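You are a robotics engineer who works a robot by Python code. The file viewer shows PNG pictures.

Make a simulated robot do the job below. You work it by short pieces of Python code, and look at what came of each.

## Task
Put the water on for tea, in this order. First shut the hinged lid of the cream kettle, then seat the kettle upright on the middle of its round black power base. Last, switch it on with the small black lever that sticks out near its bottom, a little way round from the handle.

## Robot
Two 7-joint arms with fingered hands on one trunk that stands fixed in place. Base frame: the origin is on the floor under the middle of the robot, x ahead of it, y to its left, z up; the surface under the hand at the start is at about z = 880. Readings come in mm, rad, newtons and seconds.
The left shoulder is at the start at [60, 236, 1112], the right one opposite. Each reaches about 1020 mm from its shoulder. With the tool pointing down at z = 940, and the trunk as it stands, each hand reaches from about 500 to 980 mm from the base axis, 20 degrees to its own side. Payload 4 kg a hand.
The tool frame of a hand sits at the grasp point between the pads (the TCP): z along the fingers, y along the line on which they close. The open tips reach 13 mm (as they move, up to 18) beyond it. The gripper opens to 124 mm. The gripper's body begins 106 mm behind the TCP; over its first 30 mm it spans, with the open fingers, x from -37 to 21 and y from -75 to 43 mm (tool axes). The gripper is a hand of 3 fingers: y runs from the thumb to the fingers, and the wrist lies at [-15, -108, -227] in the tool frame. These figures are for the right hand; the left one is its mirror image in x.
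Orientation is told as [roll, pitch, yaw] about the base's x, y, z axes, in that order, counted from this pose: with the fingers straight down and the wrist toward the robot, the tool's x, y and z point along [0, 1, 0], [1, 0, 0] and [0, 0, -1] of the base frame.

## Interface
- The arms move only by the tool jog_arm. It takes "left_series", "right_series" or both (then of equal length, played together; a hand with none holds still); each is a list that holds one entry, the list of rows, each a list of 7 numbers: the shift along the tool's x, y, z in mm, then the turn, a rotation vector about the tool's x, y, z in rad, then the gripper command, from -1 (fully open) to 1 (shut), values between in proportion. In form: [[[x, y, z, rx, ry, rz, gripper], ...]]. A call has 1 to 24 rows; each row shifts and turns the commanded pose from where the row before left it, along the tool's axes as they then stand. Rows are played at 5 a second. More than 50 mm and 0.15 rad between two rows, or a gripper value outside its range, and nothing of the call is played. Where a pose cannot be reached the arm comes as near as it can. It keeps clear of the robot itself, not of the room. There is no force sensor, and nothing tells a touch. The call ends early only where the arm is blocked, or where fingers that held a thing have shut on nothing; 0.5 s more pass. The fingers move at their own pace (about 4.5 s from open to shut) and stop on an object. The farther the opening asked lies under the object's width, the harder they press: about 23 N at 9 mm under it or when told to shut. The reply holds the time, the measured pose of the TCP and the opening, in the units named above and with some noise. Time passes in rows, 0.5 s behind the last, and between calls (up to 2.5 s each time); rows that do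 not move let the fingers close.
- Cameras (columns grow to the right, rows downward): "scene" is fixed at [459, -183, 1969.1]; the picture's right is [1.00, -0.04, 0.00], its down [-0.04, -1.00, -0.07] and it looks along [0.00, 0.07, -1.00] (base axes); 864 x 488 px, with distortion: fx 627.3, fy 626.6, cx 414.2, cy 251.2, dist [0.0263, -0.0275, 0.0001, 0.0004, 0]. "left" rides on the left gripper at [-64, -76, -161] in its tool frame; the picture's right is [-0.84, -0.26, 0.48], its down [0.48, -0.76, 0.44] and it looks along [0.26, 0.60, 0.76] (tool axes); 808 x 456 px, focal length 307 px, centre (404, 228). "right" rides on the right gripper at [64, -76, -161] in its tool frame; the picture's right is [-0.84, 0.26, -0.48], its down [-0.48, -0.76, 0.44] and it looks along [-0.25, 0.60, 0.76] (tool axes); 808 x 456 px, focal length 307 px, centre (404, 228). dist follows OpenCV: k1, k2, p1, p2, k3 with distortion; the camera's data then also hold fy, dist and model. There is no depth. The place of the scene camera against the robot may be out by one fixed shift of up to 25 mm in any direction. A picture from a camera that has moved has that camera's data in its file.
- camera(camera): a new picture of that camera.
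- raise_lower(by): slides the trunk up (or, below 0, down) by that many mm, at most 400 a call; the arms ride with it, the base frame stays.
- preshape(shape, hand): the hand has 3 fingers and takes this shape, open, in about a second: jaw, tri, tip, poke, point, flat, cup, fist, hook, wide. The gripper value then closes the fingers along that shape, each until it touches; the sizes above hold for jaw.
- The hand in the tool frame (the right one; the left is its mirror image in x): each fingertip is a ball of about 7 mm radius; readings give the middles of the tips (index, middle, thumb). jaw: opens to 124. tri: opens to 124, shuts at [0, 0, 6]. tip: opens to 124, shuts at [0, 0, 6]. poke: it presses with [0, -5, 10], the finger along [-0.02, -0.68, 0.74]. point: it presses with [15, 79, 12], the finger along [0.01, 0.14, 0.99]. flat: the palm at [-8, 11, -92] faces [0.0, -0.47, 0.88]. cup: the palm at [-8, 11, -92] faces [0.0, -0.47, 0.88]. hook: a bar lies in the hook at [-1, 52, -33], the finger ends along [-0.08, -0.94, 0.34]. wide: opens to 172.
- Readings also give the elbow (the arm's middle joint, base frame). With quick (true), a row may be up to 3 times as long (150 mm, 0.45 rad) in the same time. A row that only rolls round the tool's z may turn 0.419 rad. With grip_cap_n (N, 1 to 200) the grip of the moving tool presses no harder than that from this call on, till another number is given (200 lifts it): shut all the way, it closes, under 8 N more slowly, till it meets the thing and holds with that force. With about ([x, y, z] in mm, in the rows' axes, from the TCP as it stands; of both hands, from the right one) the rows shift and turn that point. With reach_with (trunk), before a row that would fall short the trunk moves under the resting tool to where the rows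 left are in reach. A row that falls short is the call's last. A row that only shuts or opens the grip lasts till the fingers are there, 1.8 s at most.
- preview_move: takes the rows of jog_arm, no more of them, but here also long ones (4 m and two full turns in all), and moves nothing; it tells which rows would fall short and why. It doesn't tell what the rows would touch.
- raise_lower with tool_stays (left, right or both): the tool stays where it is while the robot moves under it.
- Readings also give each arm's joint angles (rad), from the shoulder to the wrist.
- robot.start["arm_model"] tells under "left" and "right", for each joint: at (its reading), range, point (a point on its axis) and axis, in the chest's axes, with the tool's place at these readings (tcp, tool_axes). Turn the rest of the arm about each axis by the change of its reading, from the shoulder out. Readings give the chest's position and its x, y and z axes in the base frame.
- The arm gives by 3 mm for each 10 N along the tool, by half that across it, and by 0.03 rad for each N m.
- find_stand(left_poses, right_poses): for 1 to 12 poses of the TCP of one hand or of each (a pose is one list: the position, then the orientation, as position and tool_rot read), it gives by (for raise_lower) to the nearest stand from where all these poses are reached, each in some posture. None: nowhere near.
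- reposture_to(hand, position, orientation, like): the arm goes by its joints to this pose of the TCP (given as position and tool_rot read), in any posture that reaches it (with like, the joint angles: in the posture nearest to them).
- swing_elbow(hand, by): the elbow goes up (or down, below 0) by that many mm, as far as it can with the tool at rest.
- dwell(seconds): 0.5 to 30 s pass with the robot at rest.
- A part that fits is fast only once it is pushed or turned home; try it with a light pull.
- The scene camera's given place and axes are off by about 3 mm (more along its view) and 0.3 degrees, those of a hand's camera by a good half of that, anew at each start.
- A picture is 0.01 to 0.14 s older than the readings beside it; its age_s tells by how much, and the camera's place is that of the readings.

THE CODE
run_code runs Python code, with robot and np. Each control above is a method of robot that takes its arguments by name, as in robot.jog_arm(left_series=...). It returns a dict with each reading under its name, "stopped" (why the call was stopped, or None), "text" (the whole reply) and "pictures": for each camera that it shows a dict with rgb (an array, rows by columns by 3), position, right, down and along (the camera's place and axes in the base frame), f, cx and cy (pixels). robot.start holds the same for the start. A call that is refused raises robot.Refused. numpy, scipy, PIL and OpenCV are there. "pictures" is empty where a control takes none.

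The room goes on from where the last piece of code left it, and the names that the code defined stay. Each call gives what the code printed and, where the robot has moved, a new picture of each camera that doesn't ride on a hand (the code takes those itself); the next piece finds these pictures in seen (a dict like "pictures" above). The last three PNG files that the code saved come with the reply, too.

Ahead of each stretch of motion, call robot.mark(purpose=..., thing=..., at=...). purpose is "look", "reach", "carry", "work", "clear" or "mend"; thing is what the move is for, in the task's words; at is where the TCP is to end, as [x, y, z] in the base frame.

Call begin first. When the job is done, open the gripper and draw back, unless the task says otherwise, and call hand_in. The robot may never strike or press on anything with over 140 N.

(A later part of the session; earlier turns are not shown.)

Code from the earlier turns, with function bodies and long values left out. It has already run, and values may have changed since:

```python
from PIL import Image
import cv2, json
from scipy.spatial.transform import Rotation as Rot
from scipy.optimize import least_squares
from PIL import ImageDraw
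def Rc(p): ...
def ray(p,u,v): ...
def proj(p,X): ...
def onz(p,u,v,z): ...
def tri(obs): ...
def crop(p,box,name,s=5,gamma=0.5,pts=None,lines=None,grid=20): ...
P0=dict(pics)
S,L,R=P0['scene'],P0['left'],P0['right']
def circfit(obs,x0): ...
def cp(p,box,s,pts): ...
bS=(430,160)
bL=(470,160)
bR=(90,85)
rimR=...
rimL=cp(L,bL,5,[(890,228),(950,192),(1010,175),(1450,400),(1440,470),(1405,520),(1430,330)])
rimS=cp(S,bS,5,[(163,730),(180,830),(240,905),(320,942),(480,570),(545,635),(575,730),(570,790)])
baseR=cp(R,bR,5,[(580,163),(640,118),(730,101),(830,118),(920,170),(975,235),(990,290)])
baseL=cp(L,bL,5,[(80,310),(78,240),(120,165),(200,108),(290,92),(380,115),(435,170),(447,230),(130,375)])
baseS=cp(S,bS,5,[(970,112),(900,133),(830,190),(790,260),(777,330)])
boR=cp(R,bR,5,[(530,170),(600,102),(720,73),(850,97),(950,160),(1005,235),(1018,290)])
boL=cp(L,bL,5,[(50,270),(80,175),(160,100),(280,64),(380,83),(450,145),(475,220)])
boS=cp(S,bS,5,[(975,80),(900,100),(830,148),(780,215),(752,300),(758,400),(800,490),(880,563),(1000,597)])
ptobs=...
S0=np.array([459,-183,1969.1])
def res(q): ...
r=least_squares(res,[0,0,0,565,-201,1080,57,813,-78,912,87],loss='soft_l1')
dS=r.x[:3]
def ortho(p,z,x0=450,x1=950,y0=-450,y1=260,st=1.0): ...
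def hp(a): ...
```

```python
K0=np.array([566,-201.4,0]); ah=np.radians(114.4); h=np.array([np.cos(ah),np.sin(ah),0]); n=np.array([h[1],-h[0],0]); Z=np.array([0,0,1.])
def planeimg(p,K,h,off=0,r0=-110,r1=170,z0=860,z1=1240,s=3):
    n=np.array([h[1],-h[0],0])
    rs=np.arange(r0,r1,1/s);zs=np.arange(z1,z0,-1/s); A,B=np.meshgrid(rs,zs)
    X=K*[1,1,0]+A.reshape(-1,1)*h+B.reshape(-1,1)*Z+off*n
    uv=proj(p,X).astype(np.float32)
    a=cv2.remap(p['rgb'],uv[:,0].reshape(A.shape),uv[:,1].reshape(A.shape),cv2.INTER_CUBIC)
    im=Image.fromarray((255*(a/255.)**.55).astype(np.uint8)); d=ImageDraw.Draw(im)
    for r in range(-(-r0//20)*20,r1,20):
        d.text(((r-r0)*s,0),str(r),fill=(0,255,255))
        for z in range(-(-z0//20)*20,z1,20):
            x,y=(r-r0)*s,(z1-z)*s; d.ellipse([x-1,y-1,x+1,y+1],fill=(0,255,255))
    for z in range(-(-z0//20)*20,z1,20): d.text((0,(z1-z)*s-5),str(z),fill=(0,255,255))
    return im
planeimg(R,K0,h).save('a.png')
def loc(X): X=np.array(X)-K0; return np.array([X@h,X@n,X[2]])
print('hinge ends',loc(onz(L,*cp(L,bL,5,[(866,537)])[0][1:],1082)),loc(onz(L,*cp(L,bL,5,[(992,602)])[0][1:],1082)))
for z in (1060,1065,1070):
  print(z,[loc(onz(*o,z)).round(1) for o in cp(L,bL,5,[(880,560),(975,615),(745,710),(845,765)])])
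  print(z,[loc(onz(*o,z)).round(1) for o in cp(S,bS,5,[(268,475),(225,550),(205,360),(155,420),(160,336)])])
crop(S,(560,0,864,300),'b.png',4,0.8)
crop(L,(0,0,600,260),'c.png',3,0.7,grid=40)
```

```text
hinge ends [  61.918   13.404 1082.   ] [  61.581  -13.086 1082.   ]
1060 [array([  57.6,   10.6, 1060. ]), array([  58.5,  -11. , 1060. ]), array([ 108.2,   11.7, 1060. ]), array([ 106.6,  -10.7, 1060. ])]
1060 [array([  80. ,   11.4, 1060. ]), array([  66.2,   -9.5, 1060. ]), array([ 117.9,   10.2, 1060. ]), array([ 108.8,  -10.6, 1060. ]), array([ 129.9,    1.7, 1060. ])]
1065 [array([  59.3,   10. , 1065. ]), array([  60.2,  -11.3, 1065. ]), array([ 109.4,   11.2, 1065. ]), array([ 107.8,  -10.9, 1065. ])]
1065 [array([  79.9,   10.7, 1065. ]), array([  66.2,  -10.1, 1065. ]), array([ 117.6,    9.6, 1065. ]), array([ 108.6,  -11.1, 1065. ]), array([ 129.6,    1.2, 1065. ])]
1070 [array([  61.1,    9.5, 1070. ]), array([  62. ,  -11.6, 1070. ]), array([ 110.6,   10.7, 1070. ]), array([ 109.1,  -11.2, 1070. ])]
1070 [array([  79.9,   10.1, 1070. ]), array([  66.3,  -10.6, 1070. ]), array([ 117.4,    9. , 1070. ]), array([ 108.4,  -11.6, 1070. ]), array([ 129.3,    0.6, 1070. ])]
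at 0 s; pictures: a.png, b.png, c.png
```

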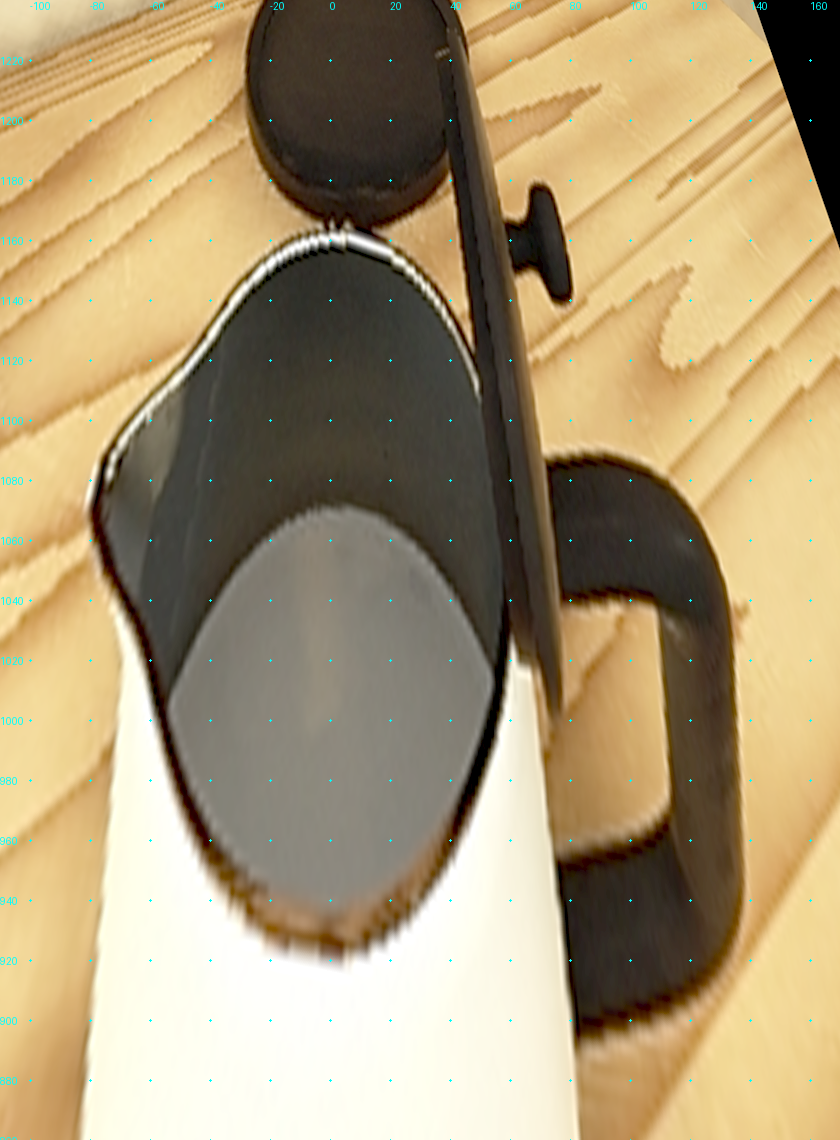

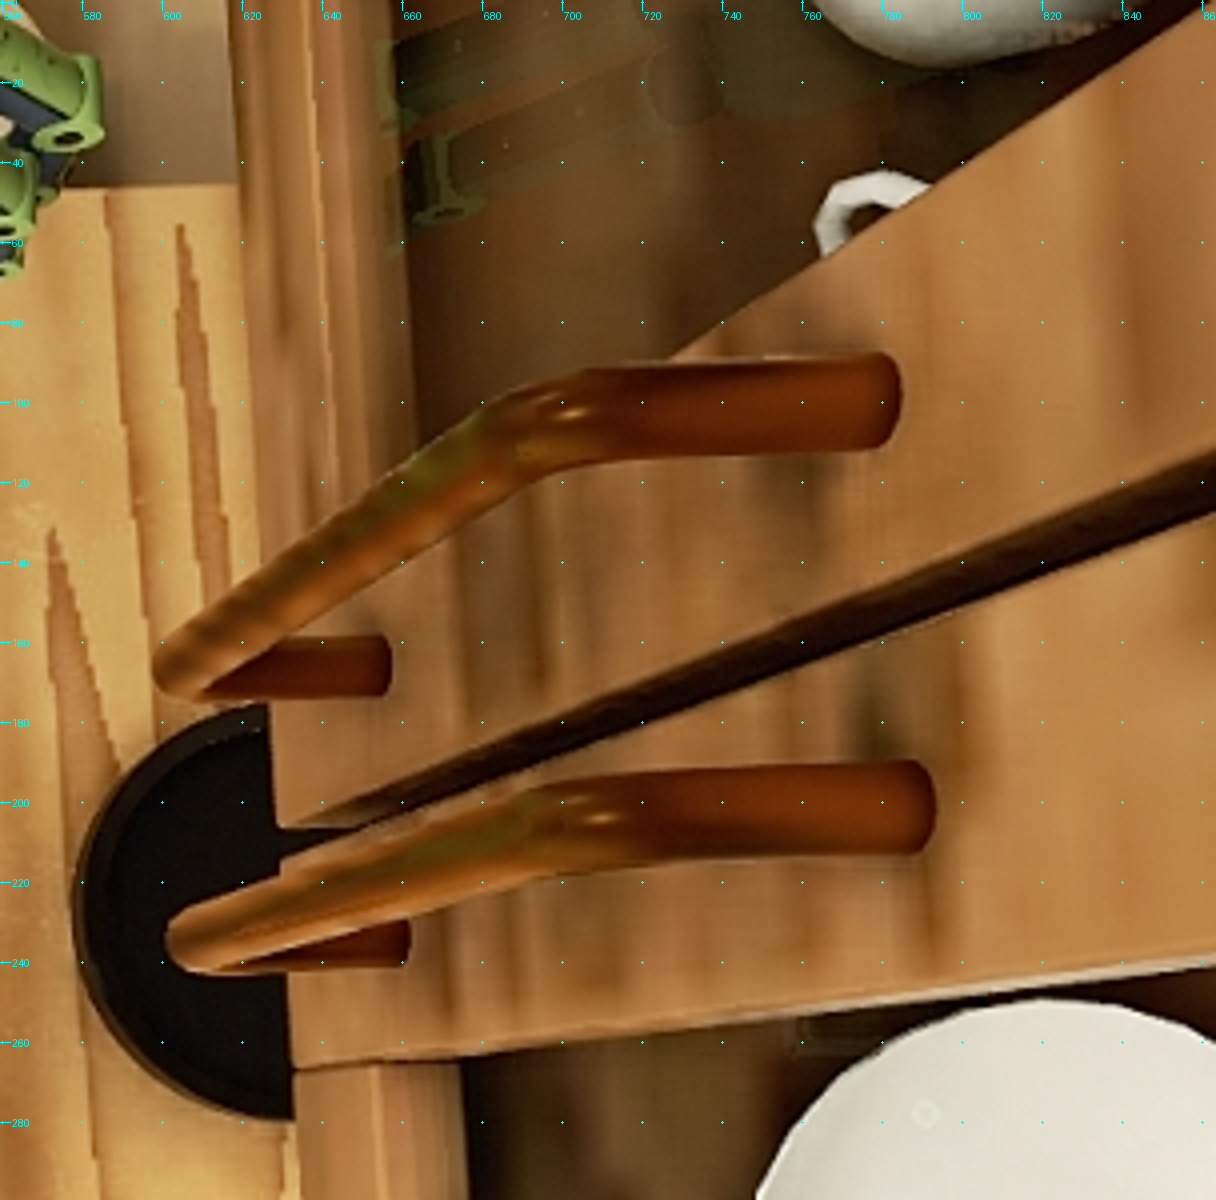

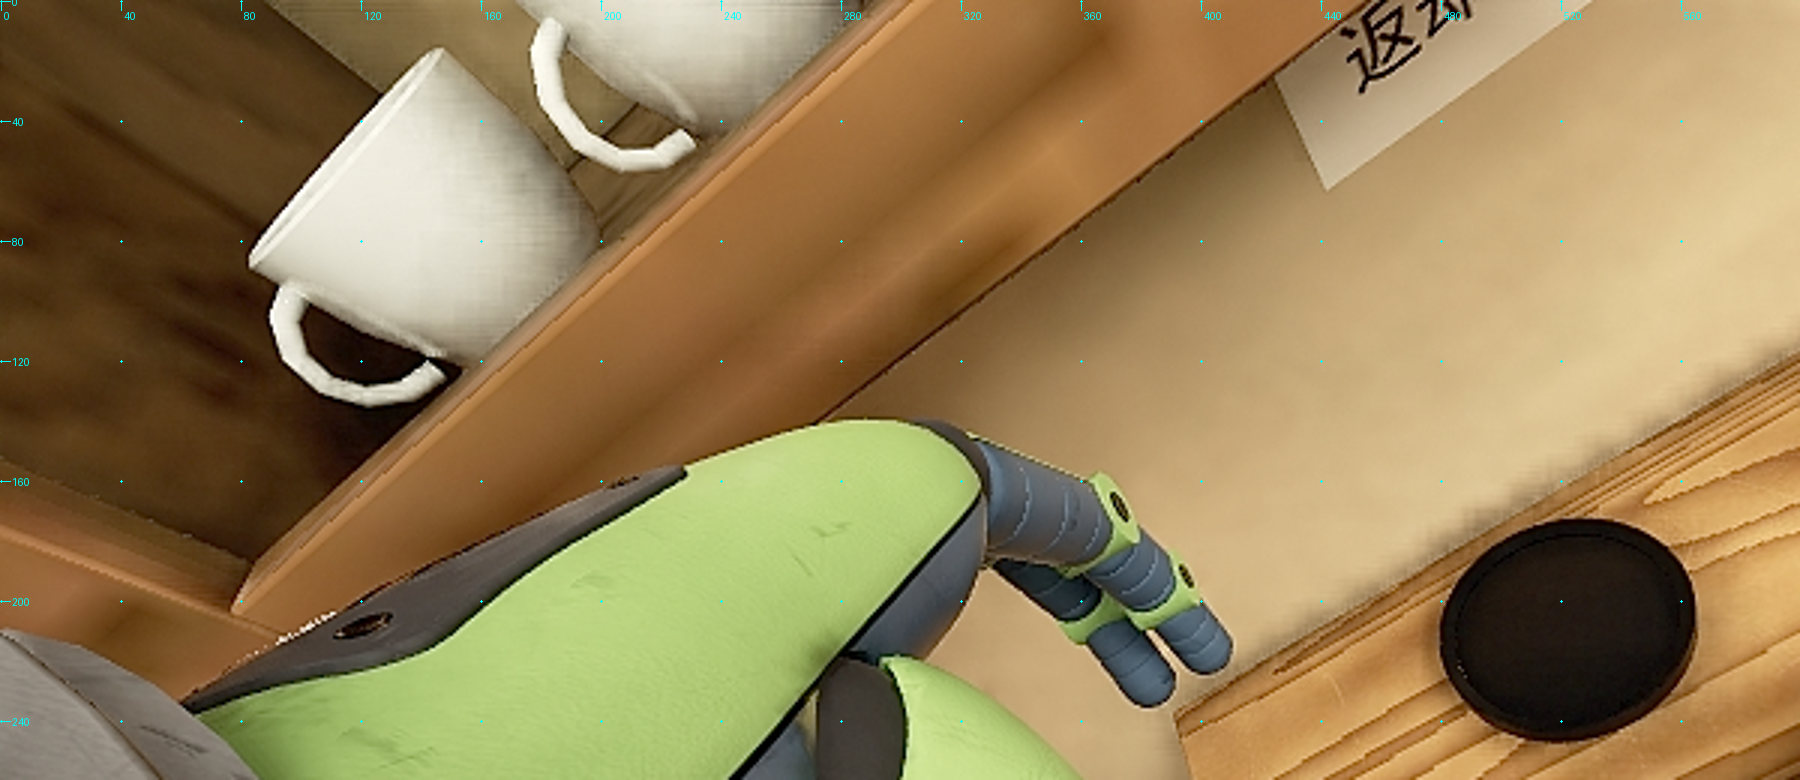

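```python
def linexz(obs):
    A=[];b=[]
    for o in obs:
        a,d=ray(*o); m=np.array([d[2],-d[0]]);m/=np.linalg.norm(m);A.append(m);b.append(m@a[[0,2]])
    x=np.linalg.lstsq(np.array(A),np.array(b),rcond=None)[0]; return x,np.array(A)@x-b
print('cab edge',linexz([(S,618,45),(S,632,278),(L,273,139),(L,446,8),(R,645,0),(R,807,175)]))
print('bottle top',tri([(L,713,48),(R,406,158)]))
print('bottle base',onz(L,680,170,888),onz(R,380,258,888),onz(R,349,238,888))
crop(S,(280,380,560,488),'a.png',5,0.8)
crop(S,(340,0,620,100),'b.png',5,0.8)
# kettle bottom
botL=cp(L,bL,5,[(690,570),(700,650),(735,705),(860,808),(950,840),(1050,853)])
for z in (888,895,900): print(z,[round(np.hypot(*(onz(*o,z)-K0)[:2]),1) for o in botL])
botR=cp(R,bR,5,[(430,930),(470,1050),(560,1125),(690,1152),(820,1125),(920,1055)])
botS=cp(S,bS,5,[(65,720),(100,605),(165,540),(100,860),(190,942),(300,968)])
for z in (888,895,900): print(z,[round(np.hypot(*(onz(*o,z)-K0)[:2]),1) for o in botR+botS])
print([loc(onz(*o,910)).round(1) for o in cp(L,bL,5,[(540,514),(535,576),(630,520),(628,587),(690,548),(690,576)])])
```

```text
cab edge (array([ 624.726, 1436.923]), array([-0.268, -0.332,  1.085,  0.405,  0.139, -1.297]))
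bottle top (array([ 736.564, -344.413, 1147.683]), [0.9, 0.9])
bottle base [ 731.898 -351.858  888.   ] [ 717.857 -432.924  888.   ] [ 725.302 -353.738  888.   ]
888 [np.float64(77.1), np.float64(76.4), np.float64(74.4), np.float64(74.6), np.float64(74.8), np.float64(75.8)]
895 [np.float64(77.0), np.float64(77.1), np.float64(75.6), np.float64(76.2), np.float64(76.3), np.float64(77.0)]
900 [np.float64(77.0), np.float64(77.6), np.float64(76.5), np.float64(77.4), np.float64(77.4), np.float64(77.8)]
888 [np.float64(79.9), np.float64(77.6), np.float64(77.0), np.float64(76.2), np.float64(76.4), np.float64(77.8), np.float64(76.8), np.float64(77.5), np.float64(77.7), np.float64(78.3), np.float64(79.4), np.float64(80.3)]
895 [np.float64(79.3), np.float64(78.1), np.float64(78.3), np.float64(77.7), np.float64(77.6), np.float64(78.2), np.float64(77.1), np.float64(77.8), np.float64(77.8), np.float64(78.4), np.float64(79.1), np.float64(79.6)]
900 [np.float64(78.9), np.float64(78.6), np.float64(79.2), np.float64(78.8), np.float64(78.5), np.float64(78.5), np.float64(77.3), np.float64(78.0), np.float64(77.8), np.float64(78.5), np.float64(78.9), np.float64(79.2)]
[array([ 50.2, 114. , 910. ]), array([ 70.9, 101.8, 910. ]), array([ 35.3,  90.1, 910. ]), array([ 56.6,  76.8, 910. ]), array([ 33.2,  70.1, 910. ]), array([ 41.9,  64.6, 910. ])]
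at 0 s; pictures: a.png, b.png
```

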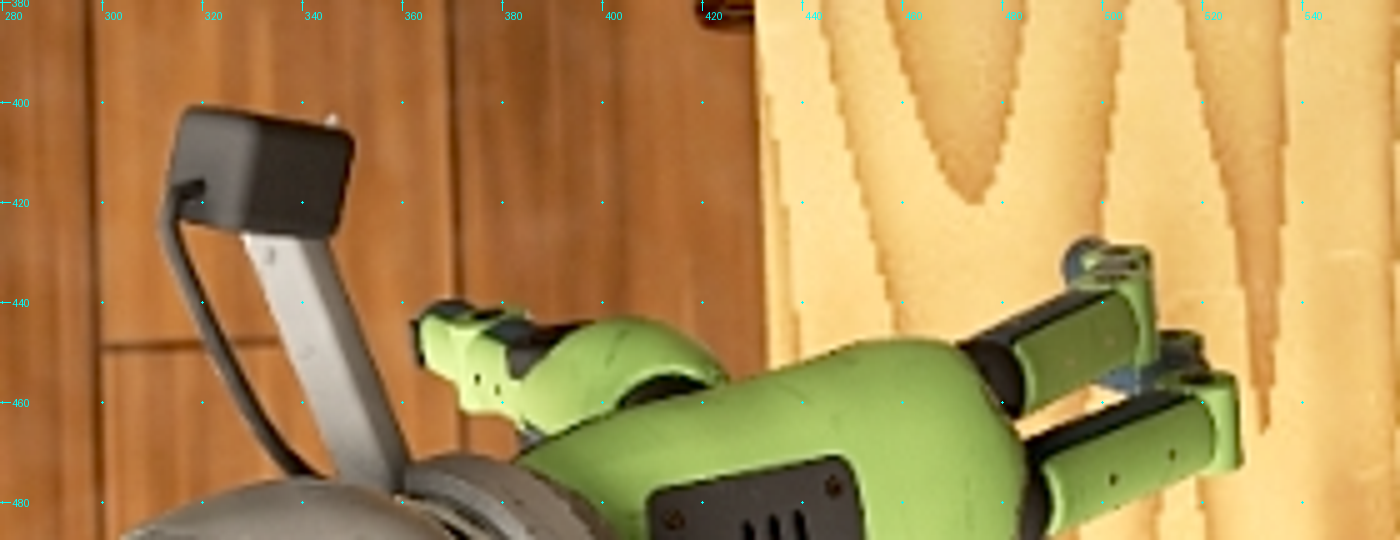

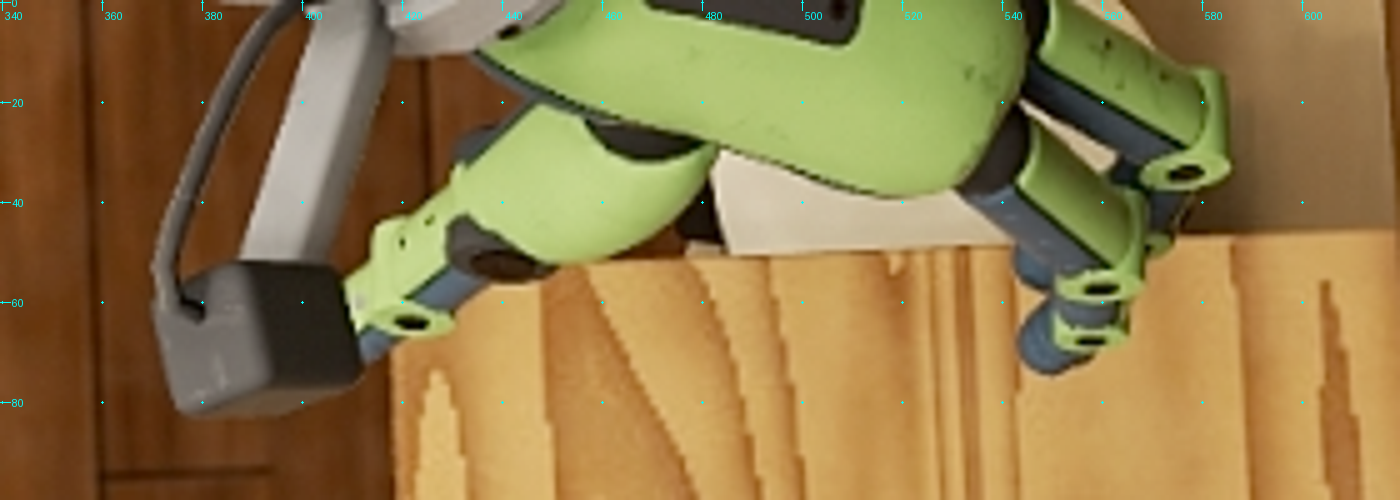

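```python
def W(r,t,z): return K0+r*h+t*n+z*Z
def circle3(c,e1,e2,r,N=360):
    a=np.linspace(0,2*np.pi,N); return np.array(c)+r*(np.outer(np.cos(a),e1)+np.outer(np.sin(a),e2))
def pdist(p,u,v,C):
    q=proj(p,C); a=q[:-1];b=q[1:];d=b-a; t=np.clip(((np.array([u,v])-a)*d).sum(1)/((d*d).sum(1)+1e-12),0,1)
    e=a+t[:,None]*d-[u,v]; i=np.argmin((e*e).sum(1)); return np.linalg.norm(e[i])*np.sign(d[i,0]*e[i,1]-d[i,1]*e[i,0])
lidobs=cp(L,bL,5,[(710,320),(745,415),(830,500),(1050,615),(1150,640),(1250,648),(1350,620),(1393,540),(800,232),(740,262),(1250,405),(1340,465)])+cp(S,bS,5,[(114,657),(135,672),(517,475),(500,461),(505,503)])+cp(R,bR,5,[(418,756),(562,162),(440,730),(500,450),(570,190)])
def lidc(q): return circle3(W(q[0],0,q[1]),n,-np.cos(q[2])*h+np.sin(q[2])*Z,q[3])
r=least_squares(lambda q:[pdist(*o,lidc(q)) for o in lidobs],[50,1150,1.4,60],loss='soft_l1');print(r.x,np.degrees(r.x[2]),r.fun.round(1)); lidq=r.x
wat=cp(S,bS,5,[(460,575),(510,650),(528,740),(510,830),(460,900),(400,942)])+cp(R,bR,5,[(520,745),(600,692),(720,668),(830,690),(910,742),(955,800)])
print('water',circfit(wat,[566,-201,980,65]))
crop(L,(570,160,780,350),'a.png',5,lines=[lidc(lidq),circle3(W(0,0,1079),h,n,57.5)])
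crop(R,(90,85,330,325),'b.png',4,lines=[lidc(lidq),circle3(W(0,0,1079),h,n,57.5),circle3(W(0,0,888),h,n,77)],pts=[W(-62,0,z) for z in (1020,1030,1040,1050)])
R0=np.array([[0,1,0],[1,0,0],[0,0,-1.]])
def rpy2R(a): return Rot.from_euler('xyz',a).as_matrix()@R0
def R2rpy(M): return Rot.from_matrix(M@R0.T).as_euler('xyz')
def Rz(d): return Rot.from_euler('z',d,degrees=True).as_matrix()
def Ry(d): return Rot.from_euler('y',d,degrees=True).as_matrix()
def Rx(d): return Rot.from_euler('x',d,degrees=True).as_matrix()
def sideR(head,phi):
    z=Rz(head)@Ry(phi)@[1,0,0]; y=Rz(head)@[0,-1,0]; return np.stack([np.cross(y,z),y,z],1)
# hand features in tool frame
st=robot.start
def totool(X,hand,st): return rpy2R(st[hand+'_tool_rot']).T@(np.array(X)-st[hand+'_position'])
for nm,ob in [('thumb ip',[(L,449.5,405.5),(S,340+412/5-.5,322/5-.5)]),('thumb mcp',[(L,405.5,353),(S,340+490/5-.5,262/5-.5)]),('idx pip',[(L,373,167.5),(S,340+1100/5-.5,288/5-.5)]),('idx dip',[(L,395,192),(S,340+1092/5-.5,340/5-.5)]),('idx tip',[(L,400,214),(S,340+1052/5-.5,342/5-.5)])]:
    X,e=tri(ob); print(nm,totool(X,'left',st),e)
for phi in (0,15,25,35):
    Rg=sideR(24.4,phi); Pg=W(0,8,1030)
    Rp=sideR(54,phi); Pp=np.array([816,-72,1050])
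    print(phi,robot.find_stand(right_poses=[list(Pg-70*Rg[:,2])+list(R2rpy(Rg)),list(Pg)+list(R2rpy(Rg)),list(map(float,Pp))+list(R2rpy(Rp))])['text'])
```

```text
[  53.019 1142.746    1.436   58.288] 82.25477828482298 [-0.7 -0.1  0.4  0.4  0.1 -0.1 -0.8  1.2  1.1 -0.3 -5.2 -1.5 -0.5  0.7  0.1  1.   1.6 -1.6 -1.2 -1.   0.3 -2.2]
water (array([ 565.095, -201.487,  929.793,   74.146]), array([-0.2, -0.3, -0. ,  0.6,  0.4,  0.6, -0.8,  0.6,  1.1,  0.2, -1.1, -1.2]))
thumb ip [ -7.665 -61.014 -15.305] [1.0, 1.0]
thumb mcp [-16.276 -47.949 -64.469] [1.5, 1.5]
idx pip [-18.9    61.884 -49.463] [1.2, 1.2]
idx dip [-16.381  68.11  -16.583] [1.0, 1.0]
idx tip [-9.002 65.062  2.468] [0.4, 0.4]
0 by: -400.0
15 by: -300.0
25 by: -200.0
35 by: -100.0
at 0 s; pictures: scene, a.png, b.png
```

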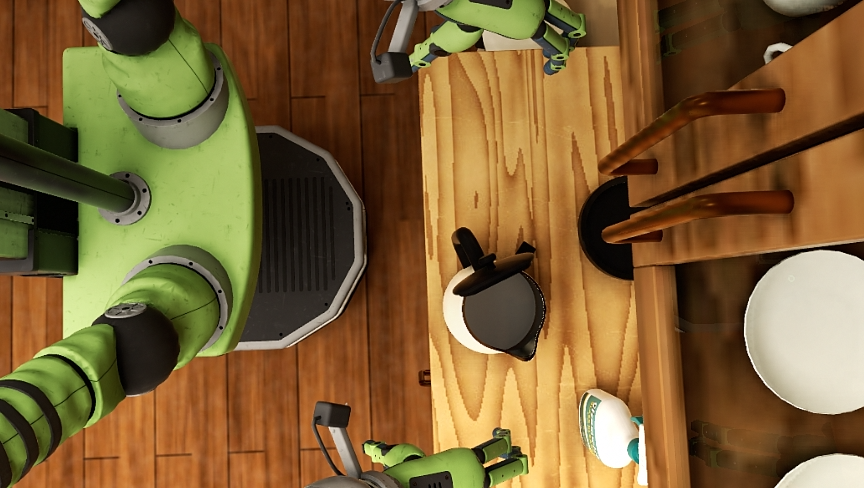

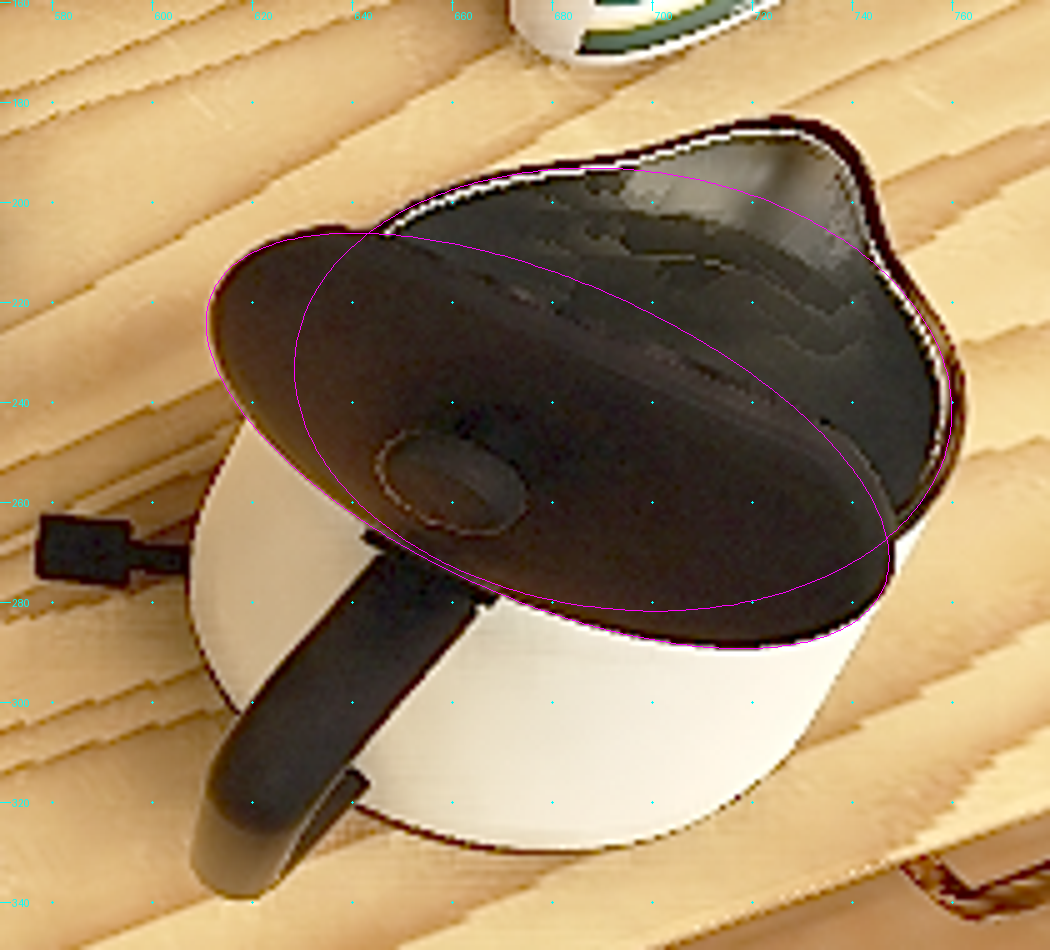

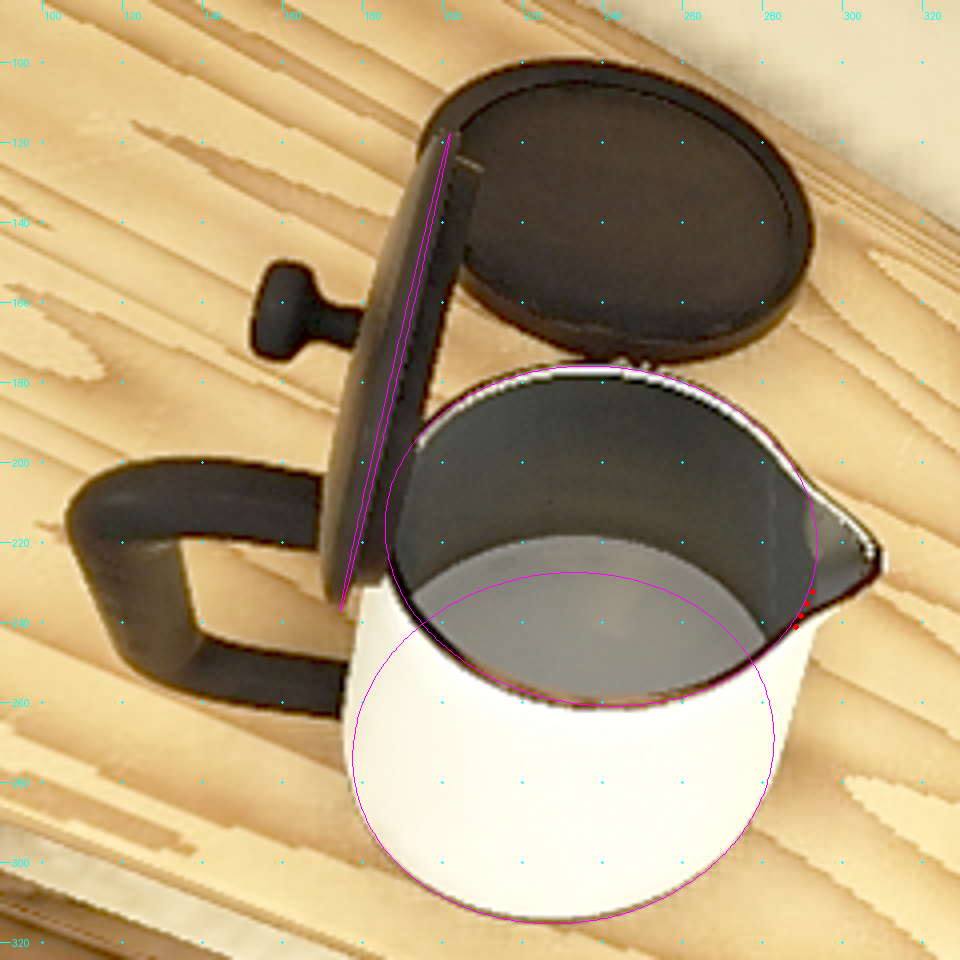

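```python
AM=robot.start['arm_model']
def fk(hand,q,chest=np.array([0.9,-0.9,1111.])):
    m=AM[hand]; Rr=np.eye(3);t=np.zeros(3);pts=[]
    for i in range(7):
        p=np.array(m['point'][i]);a=np.array(m['axis'][i]);a=a/np.linalg.norm(a)
        pts.append(Rr@p+t+chest)
        Ri=Rot.from_rotvec(a*(q[i]-m['at'][i])).as_matrix()
        t=t+Rr@(p-Ri@p);Rr=Rr@Ri
    return Rr@m['tcp']+t+chest,Rr@np.array(m['tool_axes']).T,np.array(pts)
def ik(hand,P,M,q0,dz=0):
    rg=np.array(AM[hand]['range']);ch=np.array([0.9,-0.9,1111.+dz])
    def f(q):
        p,m,_=fk(hand,q,ch); return np.r_[p-P,300*Rot.from_matrix(m@M.T).as_rotvec(),1.0*(q-q0)]
    r=least_squares(f,np.clip(q0,rg[:,0]+.03,rg[:,1]-.03),bounds=(rg[:,0]+.02,rg[:,1]-.02)); return r.x,np.linalg.norm(r.fun[:6]),fk(hand,r.x,ch)[2]
def interp(A,B,N):
    rv=Rot.from_matrix(A[1].T@B[1]).as_rotvec()
    return [(A[0]+(B[0]-A[0])*s,A[1]@Rot.from_rotvec(rv*s).as_matrix()) for s in np.arange(1,N+1)/N]
def torows(A,poses,g):
    rows=[];g=np.broadcast_to(g,len(poses))
    for (p,m),gi in zip(poses,g):
        rows.append([float(x) for x in np.r_[A[1].T@(p-A[0]),Rot.from_matrix(A[1].T@m).as_rotvec(),gi]]);A=(p,m)
    return rows
def pose(st,hand): return np.array(st[hand+'_position'],float),rpy2R(st[hand+'_tool_rot'])
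cmd={k:pose(robot.start,k) for k in ('left','right')}
for head,phi,dz in [(24.4,25,-200),(30,25,-150),(30,25,-250),(35,30,-100),(35,30,0),(60,20,0),(60,20,-150)]:
    Rg=sideR(head,phi); Pg=W(0,8,1030); Rp=sideR(head+25,phi)
    way=[(Pg-60*Rg[:,2],Rg),(Pg,Rg),(np.array([816,-72,1050.]),Rp)]
    q=np.array(AM['right']['at']);A=cmd['right'];print(head,phi,dz)
    for B in way:
        for P,M in interp(A,B,6): q,e,pts=ik('right',P,M,q,dz)
        print('  ',q.round(2),round(e,1),'elbow',pts[3].round(),'wrist',pts[5].round());A=B
r=robot.preview_move(right_series=[torows(cmd['right'],way,-1)]);print(r['text'])
```

```text
24.4 25 -200
   [ 1.02 -0.76  0.99  2.49  0.05 -0.15  1.53] 0.0 elbow [ -47. -117. 1278.] wrist [ 286. -210. 1137.]
   [ 1.27 -0.75  1.25  2.42  0.12 -0.23  1.57] 0.0 elbow [  17.  -92. 1281.] wrist [ 336. -188. 1112.]
   [ 2.23 -0.66  2.19  1.63 -0.88 -0.2   2.29] 0.0 elbow [ 245. -164. 1258.] wrist [ 596. -163. 1132.]
30 25 -150
   [ 1.05 -0.58  1.01  2.55  0.02 -0.32  1.42] 10.6 elbow [ -10. -176. 1350.] wrist [ 298. -238. 1148.]
   [ 1.42 -0.71  1.36  2.51 -0.12 -0.46  1.75] 0.0 elbow [  59. -102. 1338.] wrist [ 336. -211. 1112.]
   [ 2.23 -0.8   2.05  1.67 -0.92 -0.47  2.4 ] 0.0 elbow [ 270. -126. 1283.] wrist [ 606. -184. 1132.]
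30 25 -250
   [ 0.84 -0.65  0.8   2.38 -0.09 -0.03  1.5 ] 0.0 elbow [ -66. -179. 1236.] wrist [ 289. -238. 1137.]
   [ 1.11 -0.63  1.09  2.34 -0.02 -0.13  1.53] 0.0 elbow [  -7. -149. 1246.] wrist [ 336. -211. 1112.]
   [ 2.23 -0.64  2.13  1.52 -1.52 -0.3   2.9 ] 0.0 elbow [ 242. -172. 1211.] wrist [ 606. -184. 1132.]
35 30 -100
   [ 1.14 -0.43  1.06  2.55 -0.04 -0.36  1.29] 13.9 elbow [  28. -222. 1409.] wrist [ 314. -259. 1172.]
   [ 1.6  -0.8   1.44  2.53 -0.42 -0.59  1.98] 0.0 elbow [ 107.  -69. 1371.] wrist [ 345. -227. 1130.]
   [ 2.23 -0.98  1.9   1.65 -1.   -0.67  2.54] 0.0 elbow [ 296.  -80. 1294.] wrist [ 621. -195. 1150.]
35 30 0
   [ 1.08  0.24  1.15  2.55  0.54 -0.77  0.36] 47.4 elbow [ 142. -442. 1444.] wrist [ 350. -267. 1188.]
   [ 1.05  0.82  1.29  2.55  0.54 -1.28 -0.01] 15.3 elbow [ 241. -551. 1277.] wrist [ 361. -227. 1136.]
   [ 0.59  1.03  1.04  1.71  0.67 -0.57 -0.51] 0.0 elbow [ 369. -458. 1232.] wrist [ 621. -195. 1150.]
60 20 0
   [-1.5  -0.96 -1.65  2.5   0.14 -0.45 -0.15] 0.0 elbow [  74. -622. 1212.] wrist [ 343. -382. 1114.]
   [-1.72 -1.02 -1.77  2.48  0.13 -0.62 -0.17] 0.0 elbow [ 148. -618. 1186.] wrist [ 371. -333. 1093.]
   [-2.23 -1.45 -1.67  1.65  1.52 -0.36 -1.88] 56.5 elbow [ 333. -522. 1056.] wrist [ 635. -306. 1097.]
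60 20 -150
   [-1.22 -0.59 -1.18  2.4   0.44 -0.19  0.01] 0.0 elbow [  22. -548. 1207.] wrist [ 343. -382. 1114.]
   [-1.53 -0.59 -1.38  2.4   0.41 -0.37  0.05] 0.0 elbow [  90. -553. 1203.] wrist [ 371. -333. 1093.]
   [-2.23 -1.22 -1.57  1.68  1.66 -0.4  -1.78] 83.3 elbow [ 320. -537.  999.] wrist [ 613. -319. 1078.]
every row is in reach
right fingertips at the last pose, as now bent (base frame): [[884.0, -68.0, 1057.0], [884.0, -74.0, 1041.0], [746.0, -62.0, 1050.0]]
at 0 s; pictures: scene
```

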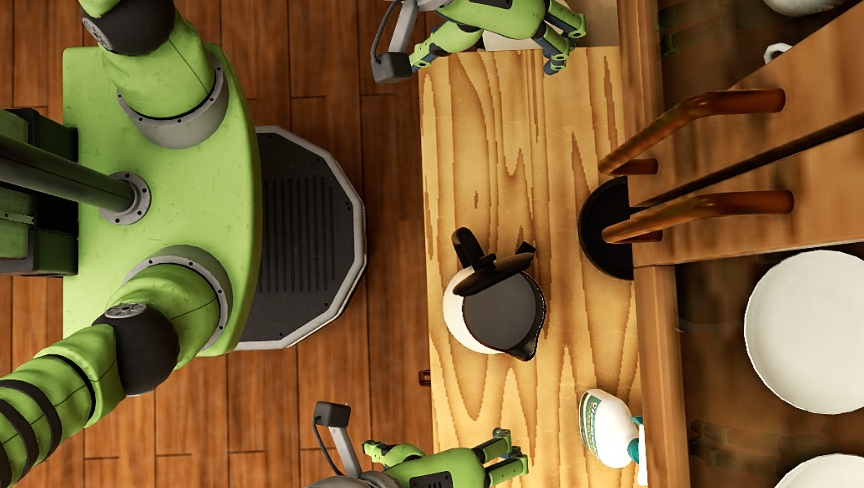

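```python
TIPL=np.array([-15,78,5.])   # centre of left index tip ball in 'point'
def leftpose(tip,yaw,pitch,roll=0):
    M=Rz(yaw)@Ry(pitch)@Rx(roll)@R0; return (np.array(tip,float)-M@TIPL,M)
HG=np.array([61.,1083.])
def lidpt(th,a,b):
    t=np.radians(th); return W(HG[0]-a*np.cos(t)+b*np.sin(t),0,HG[1]+a*np.sin(t)+b*np.cos(t))
def pl(A): return [float(x) for x in np.r_[A[0],R2rpy(A[1])]]
for dz in (-250,-300):
    print(dz)
    wl=[leftpose(lidpt(82,104,35),-35,5),leftpose(lidpt(40,102,13),-35,10),leftpose(lidpt(0,102,13),-35,15),leftpose([760,150,1010],-30,0),leftpose([833,30,925],-30,0)]
    Rg=sideR(22,20); Pg=W(0,8,1035); Rp=sideR(50,20)
    wr=[(Pg-80*Rg[:,2],Rg),(Pg,Rg),(np.array([816,-72,1055.]),Rp)]
    for hand,way in (('left',wl),('right',wr)):
        q=np.array(AM[hand]['at']);A=(cmd[hand][0]+[0,0,dz],cmd[hand][1])
        for B in way:
            for P,M in interp(A,B,6): q,e,pts=ik(hand,P,M,q,dz)
            print('  ',hand,q.round(2),round(e,1),'elbow',pts[3].round(),'wrist',pts[5].round());A=B
print(robot.find_stand(left_poses=[pl(a) for a in wl],right_poses=[pl(a) for a in wr])['text'])
```

```text
-250
   left [-0.76  0.43  0.21  0.95 -0.45  1.5   0.21] 0.0 elbow [ 199.  219. 1235.] wrist [ 415.   -8. 1438.]
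   left [-0.85  0.84  0.18  0.36 -0.49  1.75  0.15] 0.0 elbow [ 266.   83. 1168.] wrist [ 470. -103. 1419.]
   left [-0.86  1.01  0.18  0.21 -0.49  1.81  0.13] 0.1 elbow [ 288.   39. 1124.] wrist [ 502. -146. 1368.]
   left [-0.07  0.4   0.16  1.23 -0.19  0.98 -0.36] 0.0 elbow [ 250.  338. 1197.] wrist [ 614.  269. 1242.]
   left [-0.22  0.69  0.12  1.09 -0.29  0.86 -0.2 ] 0.0 elbow [ 334.  270. 1150.] wrist [ 687.  149. 1157.]
   right [ 0.9  -0.83  0.86  2.46  0.25 -0.06  1.37] 0.0 elbow [ -90. -113. 1211.] wrist [ 261. -208. 1126.]
   right [ 1.19 -0.78  1.17  2.37  0.32 -0.17  1.43] 0.0 elbow [  -8.  -89. 1227.] wrist [ 331. -180. 1098.]
   right [ 2.23 -0.6   2.21  1.59 -0.95 -0.19  2.38] 0.1 elbow [ 233. -182. 1217.] wrist [ 593. -170. 1118.]
-300
   left [-0.82  0.58  0.21  0.57 -0.49  1.73  0.14] 0.0 elbow [ 223.  166. 1169.] wrist [ 415.   -8. 1438.]
   left [-0.88  0.87  0.27  0.2  -0.59  1.82  0.12] 28.2 elbow [ 261.   70. 1114.] wrist [ 449.  -85. 1398.]
   left [-0.85  0.96  0.36  0.2  -0.66  1.82  0.15] 27.5 elbow [ 277.   48. 1089.] wrist [ 481. -126. 1350.]
   left [-0.19  0.93  0.35  0.05 -0.44  1.73 -0.44] 53.4 elbow [ 391.  233. 1035.] wrist [ 674.  269. 1276.]
   left [-0.3   1.13  0.15  0.05 -0.3   1.51 -0.33] 37.9 elbow [417. 171. 979.] wrist [ 732.  142. 1178.]
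   right [ 0.88 -0.85  0.8   2.34  0.15  0.09  1.44] 0.0 elbow [ -99. -113. 1157.] wrist [ 261. -208. 1126.]
   right [ 1.14 -0.81  1.08  2.26  0.21 -0.02  1.51] 0.0 elbow [ -23.  -87. 1173.] wrist [ 331. -180. 1098.]
   right [ 2.21 -0.56  2.2   1.5  -1.57 -0.15  2.98] 2.4 elbow [ 224. -190. 1173.] wrist [ 592. -170. 1116.]
by: None
at 0 s; pictures: scene
```

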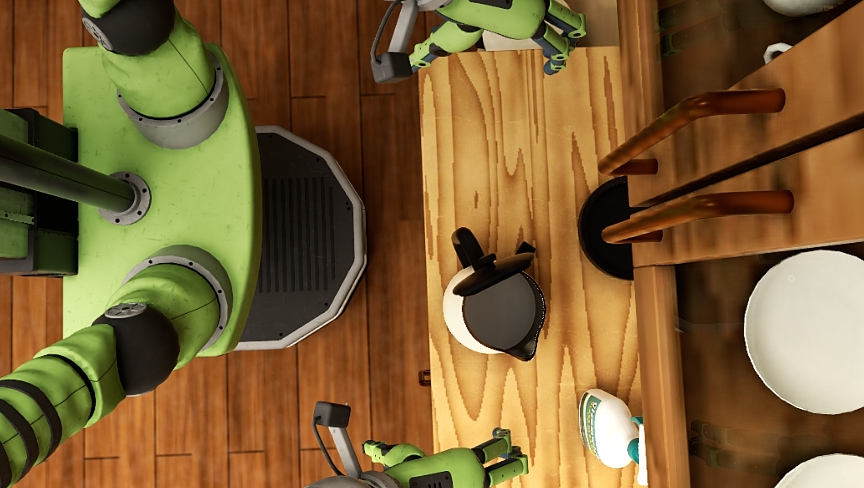

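```python
wl=[leftpose(lidpt(82,104,35),-30,-8),leftpose(lidpt(40,102,13),-30,-2),leftpose(lidpt(0,102,13),-30,5),leftpose([760,150,1010],-30,0),leftpose([833,30,925],-30,0)]
for phi,back in ((20,60),(20,80),(22,70)):
    Rg=sideR(23,phi); Pg=W(0,8,1035); Rp=sideR(50,phi)
    wr=[(Pg-back*Rg[:,2],Rg),(Pg,Rg),(np.array([816,-72,1055.]),Rp)]
    print(phi,back,robot.find_stand(left_poses=[pl(a) for a in wl],right_poses=[pl(a) for a in wr])['text'],robot.find_stand(right_poses=[pl(a) for a in wr])['text'])
dz=-230
for hand,way in (('left',wl),('right',wr)):
    q=np.array(AM[hand]['at']);A=(cmd[hand][0]+[0,0,dz],cmd[hand][1])
    if hand=='right': q=np.array([0.3,0.5,0.5,2.2,0,0,0]);A=wr[0]
    for B in way:
        for P,M in interp(A,B,6): q,e,pts=ik(hand,P,M,q,dz)
        print('  ',hand,q.round(2),round(e,1),'elbow',pts[3].round(),'wrist',pts[5].round());A=B
```

```text
20 60 by: -200.0 by: -200.0
20 80 by: None by: -300.0
22 70 by: -200.0 by: -200.0
   left [-0.78  0.21  0.17  1.41 -0.56  1.09  0.44] 0.0 elbow [ 141.  282. 1270.] wrist [ 361.    7. 1395.]
   left [-0.82  0.49  0.17  1.11 -0.56  1.21  0.44] 0.0 elbow [ 206.  191. 1250.] wrist [ 417.  -87. 1384.]
   left [-0.81  0.63  0.17  1.02 -0.53  1.27  0.43] 0.0 elbow [ 238.  151. 1229.] wrist [ 455. -130. 1343.]
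   left [-0.06  0.4   0.16  1.29 -0.19  0.93 -0.37] 0.0 elbow [ 249.  340. 1217.] wrist [ 614.  269. 1242.]
   left [-0.21  0.69  0.11  1.14 -0.28  0.81 -0.2 ] 0.0 elbow [ 335.  272. 1169.] wrist [ 687.  149. 1157.]
   right [ 0.31 -0.44  0.6   2.47  1.33 -0.54  0.11] 0.0 elbow [ -67. -304. 1254.] wrist [ 273. -209. 1132.]
   right [ 0.33 -0.17  0.7   2.39  1.17 -0.75  0.24] 0.0 elbow [  33. -338. 1267.] wrist [ 333. -183. 1106.]
   right [ 0.18  0.52  0.63  1.6   1.13 -0.43 -0.31] 0.0 elbow [ 284. -366. 1186.] wrist [ 595. -168. 1126.]
at 0 s; pictures: scene
```

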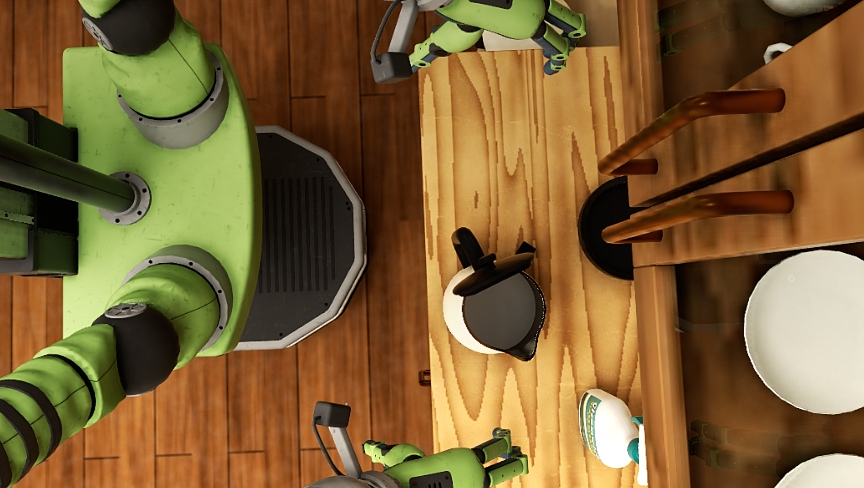

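```python
def snap():
    out={}
    for c in ['scene','left','right']:
        r=robot.camera(camera=c); p=r['pictures'][c]
        if c=='scene': p['position']=S0+dS
        out[c]=p
    out['r']=r
    return out
def show(r):
    print(r['stopped'],{k:r[k] for k in r if any(s in k for s in ('position','rot','width','elbow','angles','tips','time'))})
robot.mark(purpose='reach',thing='hinged lid of the cream kettle',at=[float(x) for x in wl[0][0]])
r=robot.raise_lower(by=-230); show(r)
r=robot.preshape(shape='point',hand='left')
r=robot.preshape(shape='wide',hand='right'); show(r); last=r
P1=snap(); print(P1['r']['text'])
for c,f in (('left','a.png'),('right','b.png')): crop(P1[c],(0,0,808,456),f,2,0.7,grid=40,lines=[lidc(lidq),circle3(W(0,0,1079),h,n,57.5),circle3(W(0,0,888),h,n,77),circle3([812,-78.5,913.5],h,n,88)])
```

```text
None {'time': 3.4, 'left_position': [518.6, 48.3, 1132.8], 'left_tool_rot': [0.003, 0.002, -0.002], 'left_width': 123.8, 'left_fingertips': [[-8.0, 68.3, 4.8], [9.1, 68.9, 4.8], [-0.2, -68.8, 2.2]], 'left_joint angles': [-0.719, 0.166, 0.033, 1.499, -0.707, 1.244, 0.787], 'left_elbow': [136.5, 301.8, 1267.8], 'right_position': [458.7, -339.0, 1057.9], 'right_tool_rot': [0.0, 0.001, 0.0], 'right_width': 123.8, 'right_fingertips': [[7.6, 69.3, 5.2], [-8.5, 68.9, 4.8], [-0.3, -68.2, 1.5]], 'right_joint angles': [0.014, -0.304, 0.077, 1.902, -0.375, 0.92, 0.084], 'right_elbow': [-24.9, -366.4, 1249.8], 'chest position': [0.7, -0.6, 881.6]}
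None {'time': 5.9, 'left_position': [518.7, 48.8, 1132.5], 'left_tool_rot': [0.003, 0.002, -0.002], 'left_width': 0.0, 'left_fingertips': [[-15.0, 77.9, 5.1], [9.9, -11.7, -71.0], [-20.0, 50.0, -30.6]], 'left_joint angles': [-0.717, 0.164, 0.033, 1.501, -0.707, 1.243, 0.787], 'left_elbow': [136.5, 301.8, 1267.8], 'right_position': [458.5, -337.6, 1056.2], 'right_tool_rot': [0.0, 0.001, 0.0], 'right_width': 171.4, 'right_fingertips': [[8.3, 93.1, -12.2], [-9.1, 90.6, -11.2], [-0.4, -90.7, -15.4]], 'right_joint angles': [0.014, -0.304, 0.079, 1.906, -0.377, 0.918, 0.086], 'right_elbow': [-24.9, -366.4, 1249.8], 'chest position': [0.7, -0.6, 881.6]}
taken
at 6 s; pictures: scene, a.png, b.png
```

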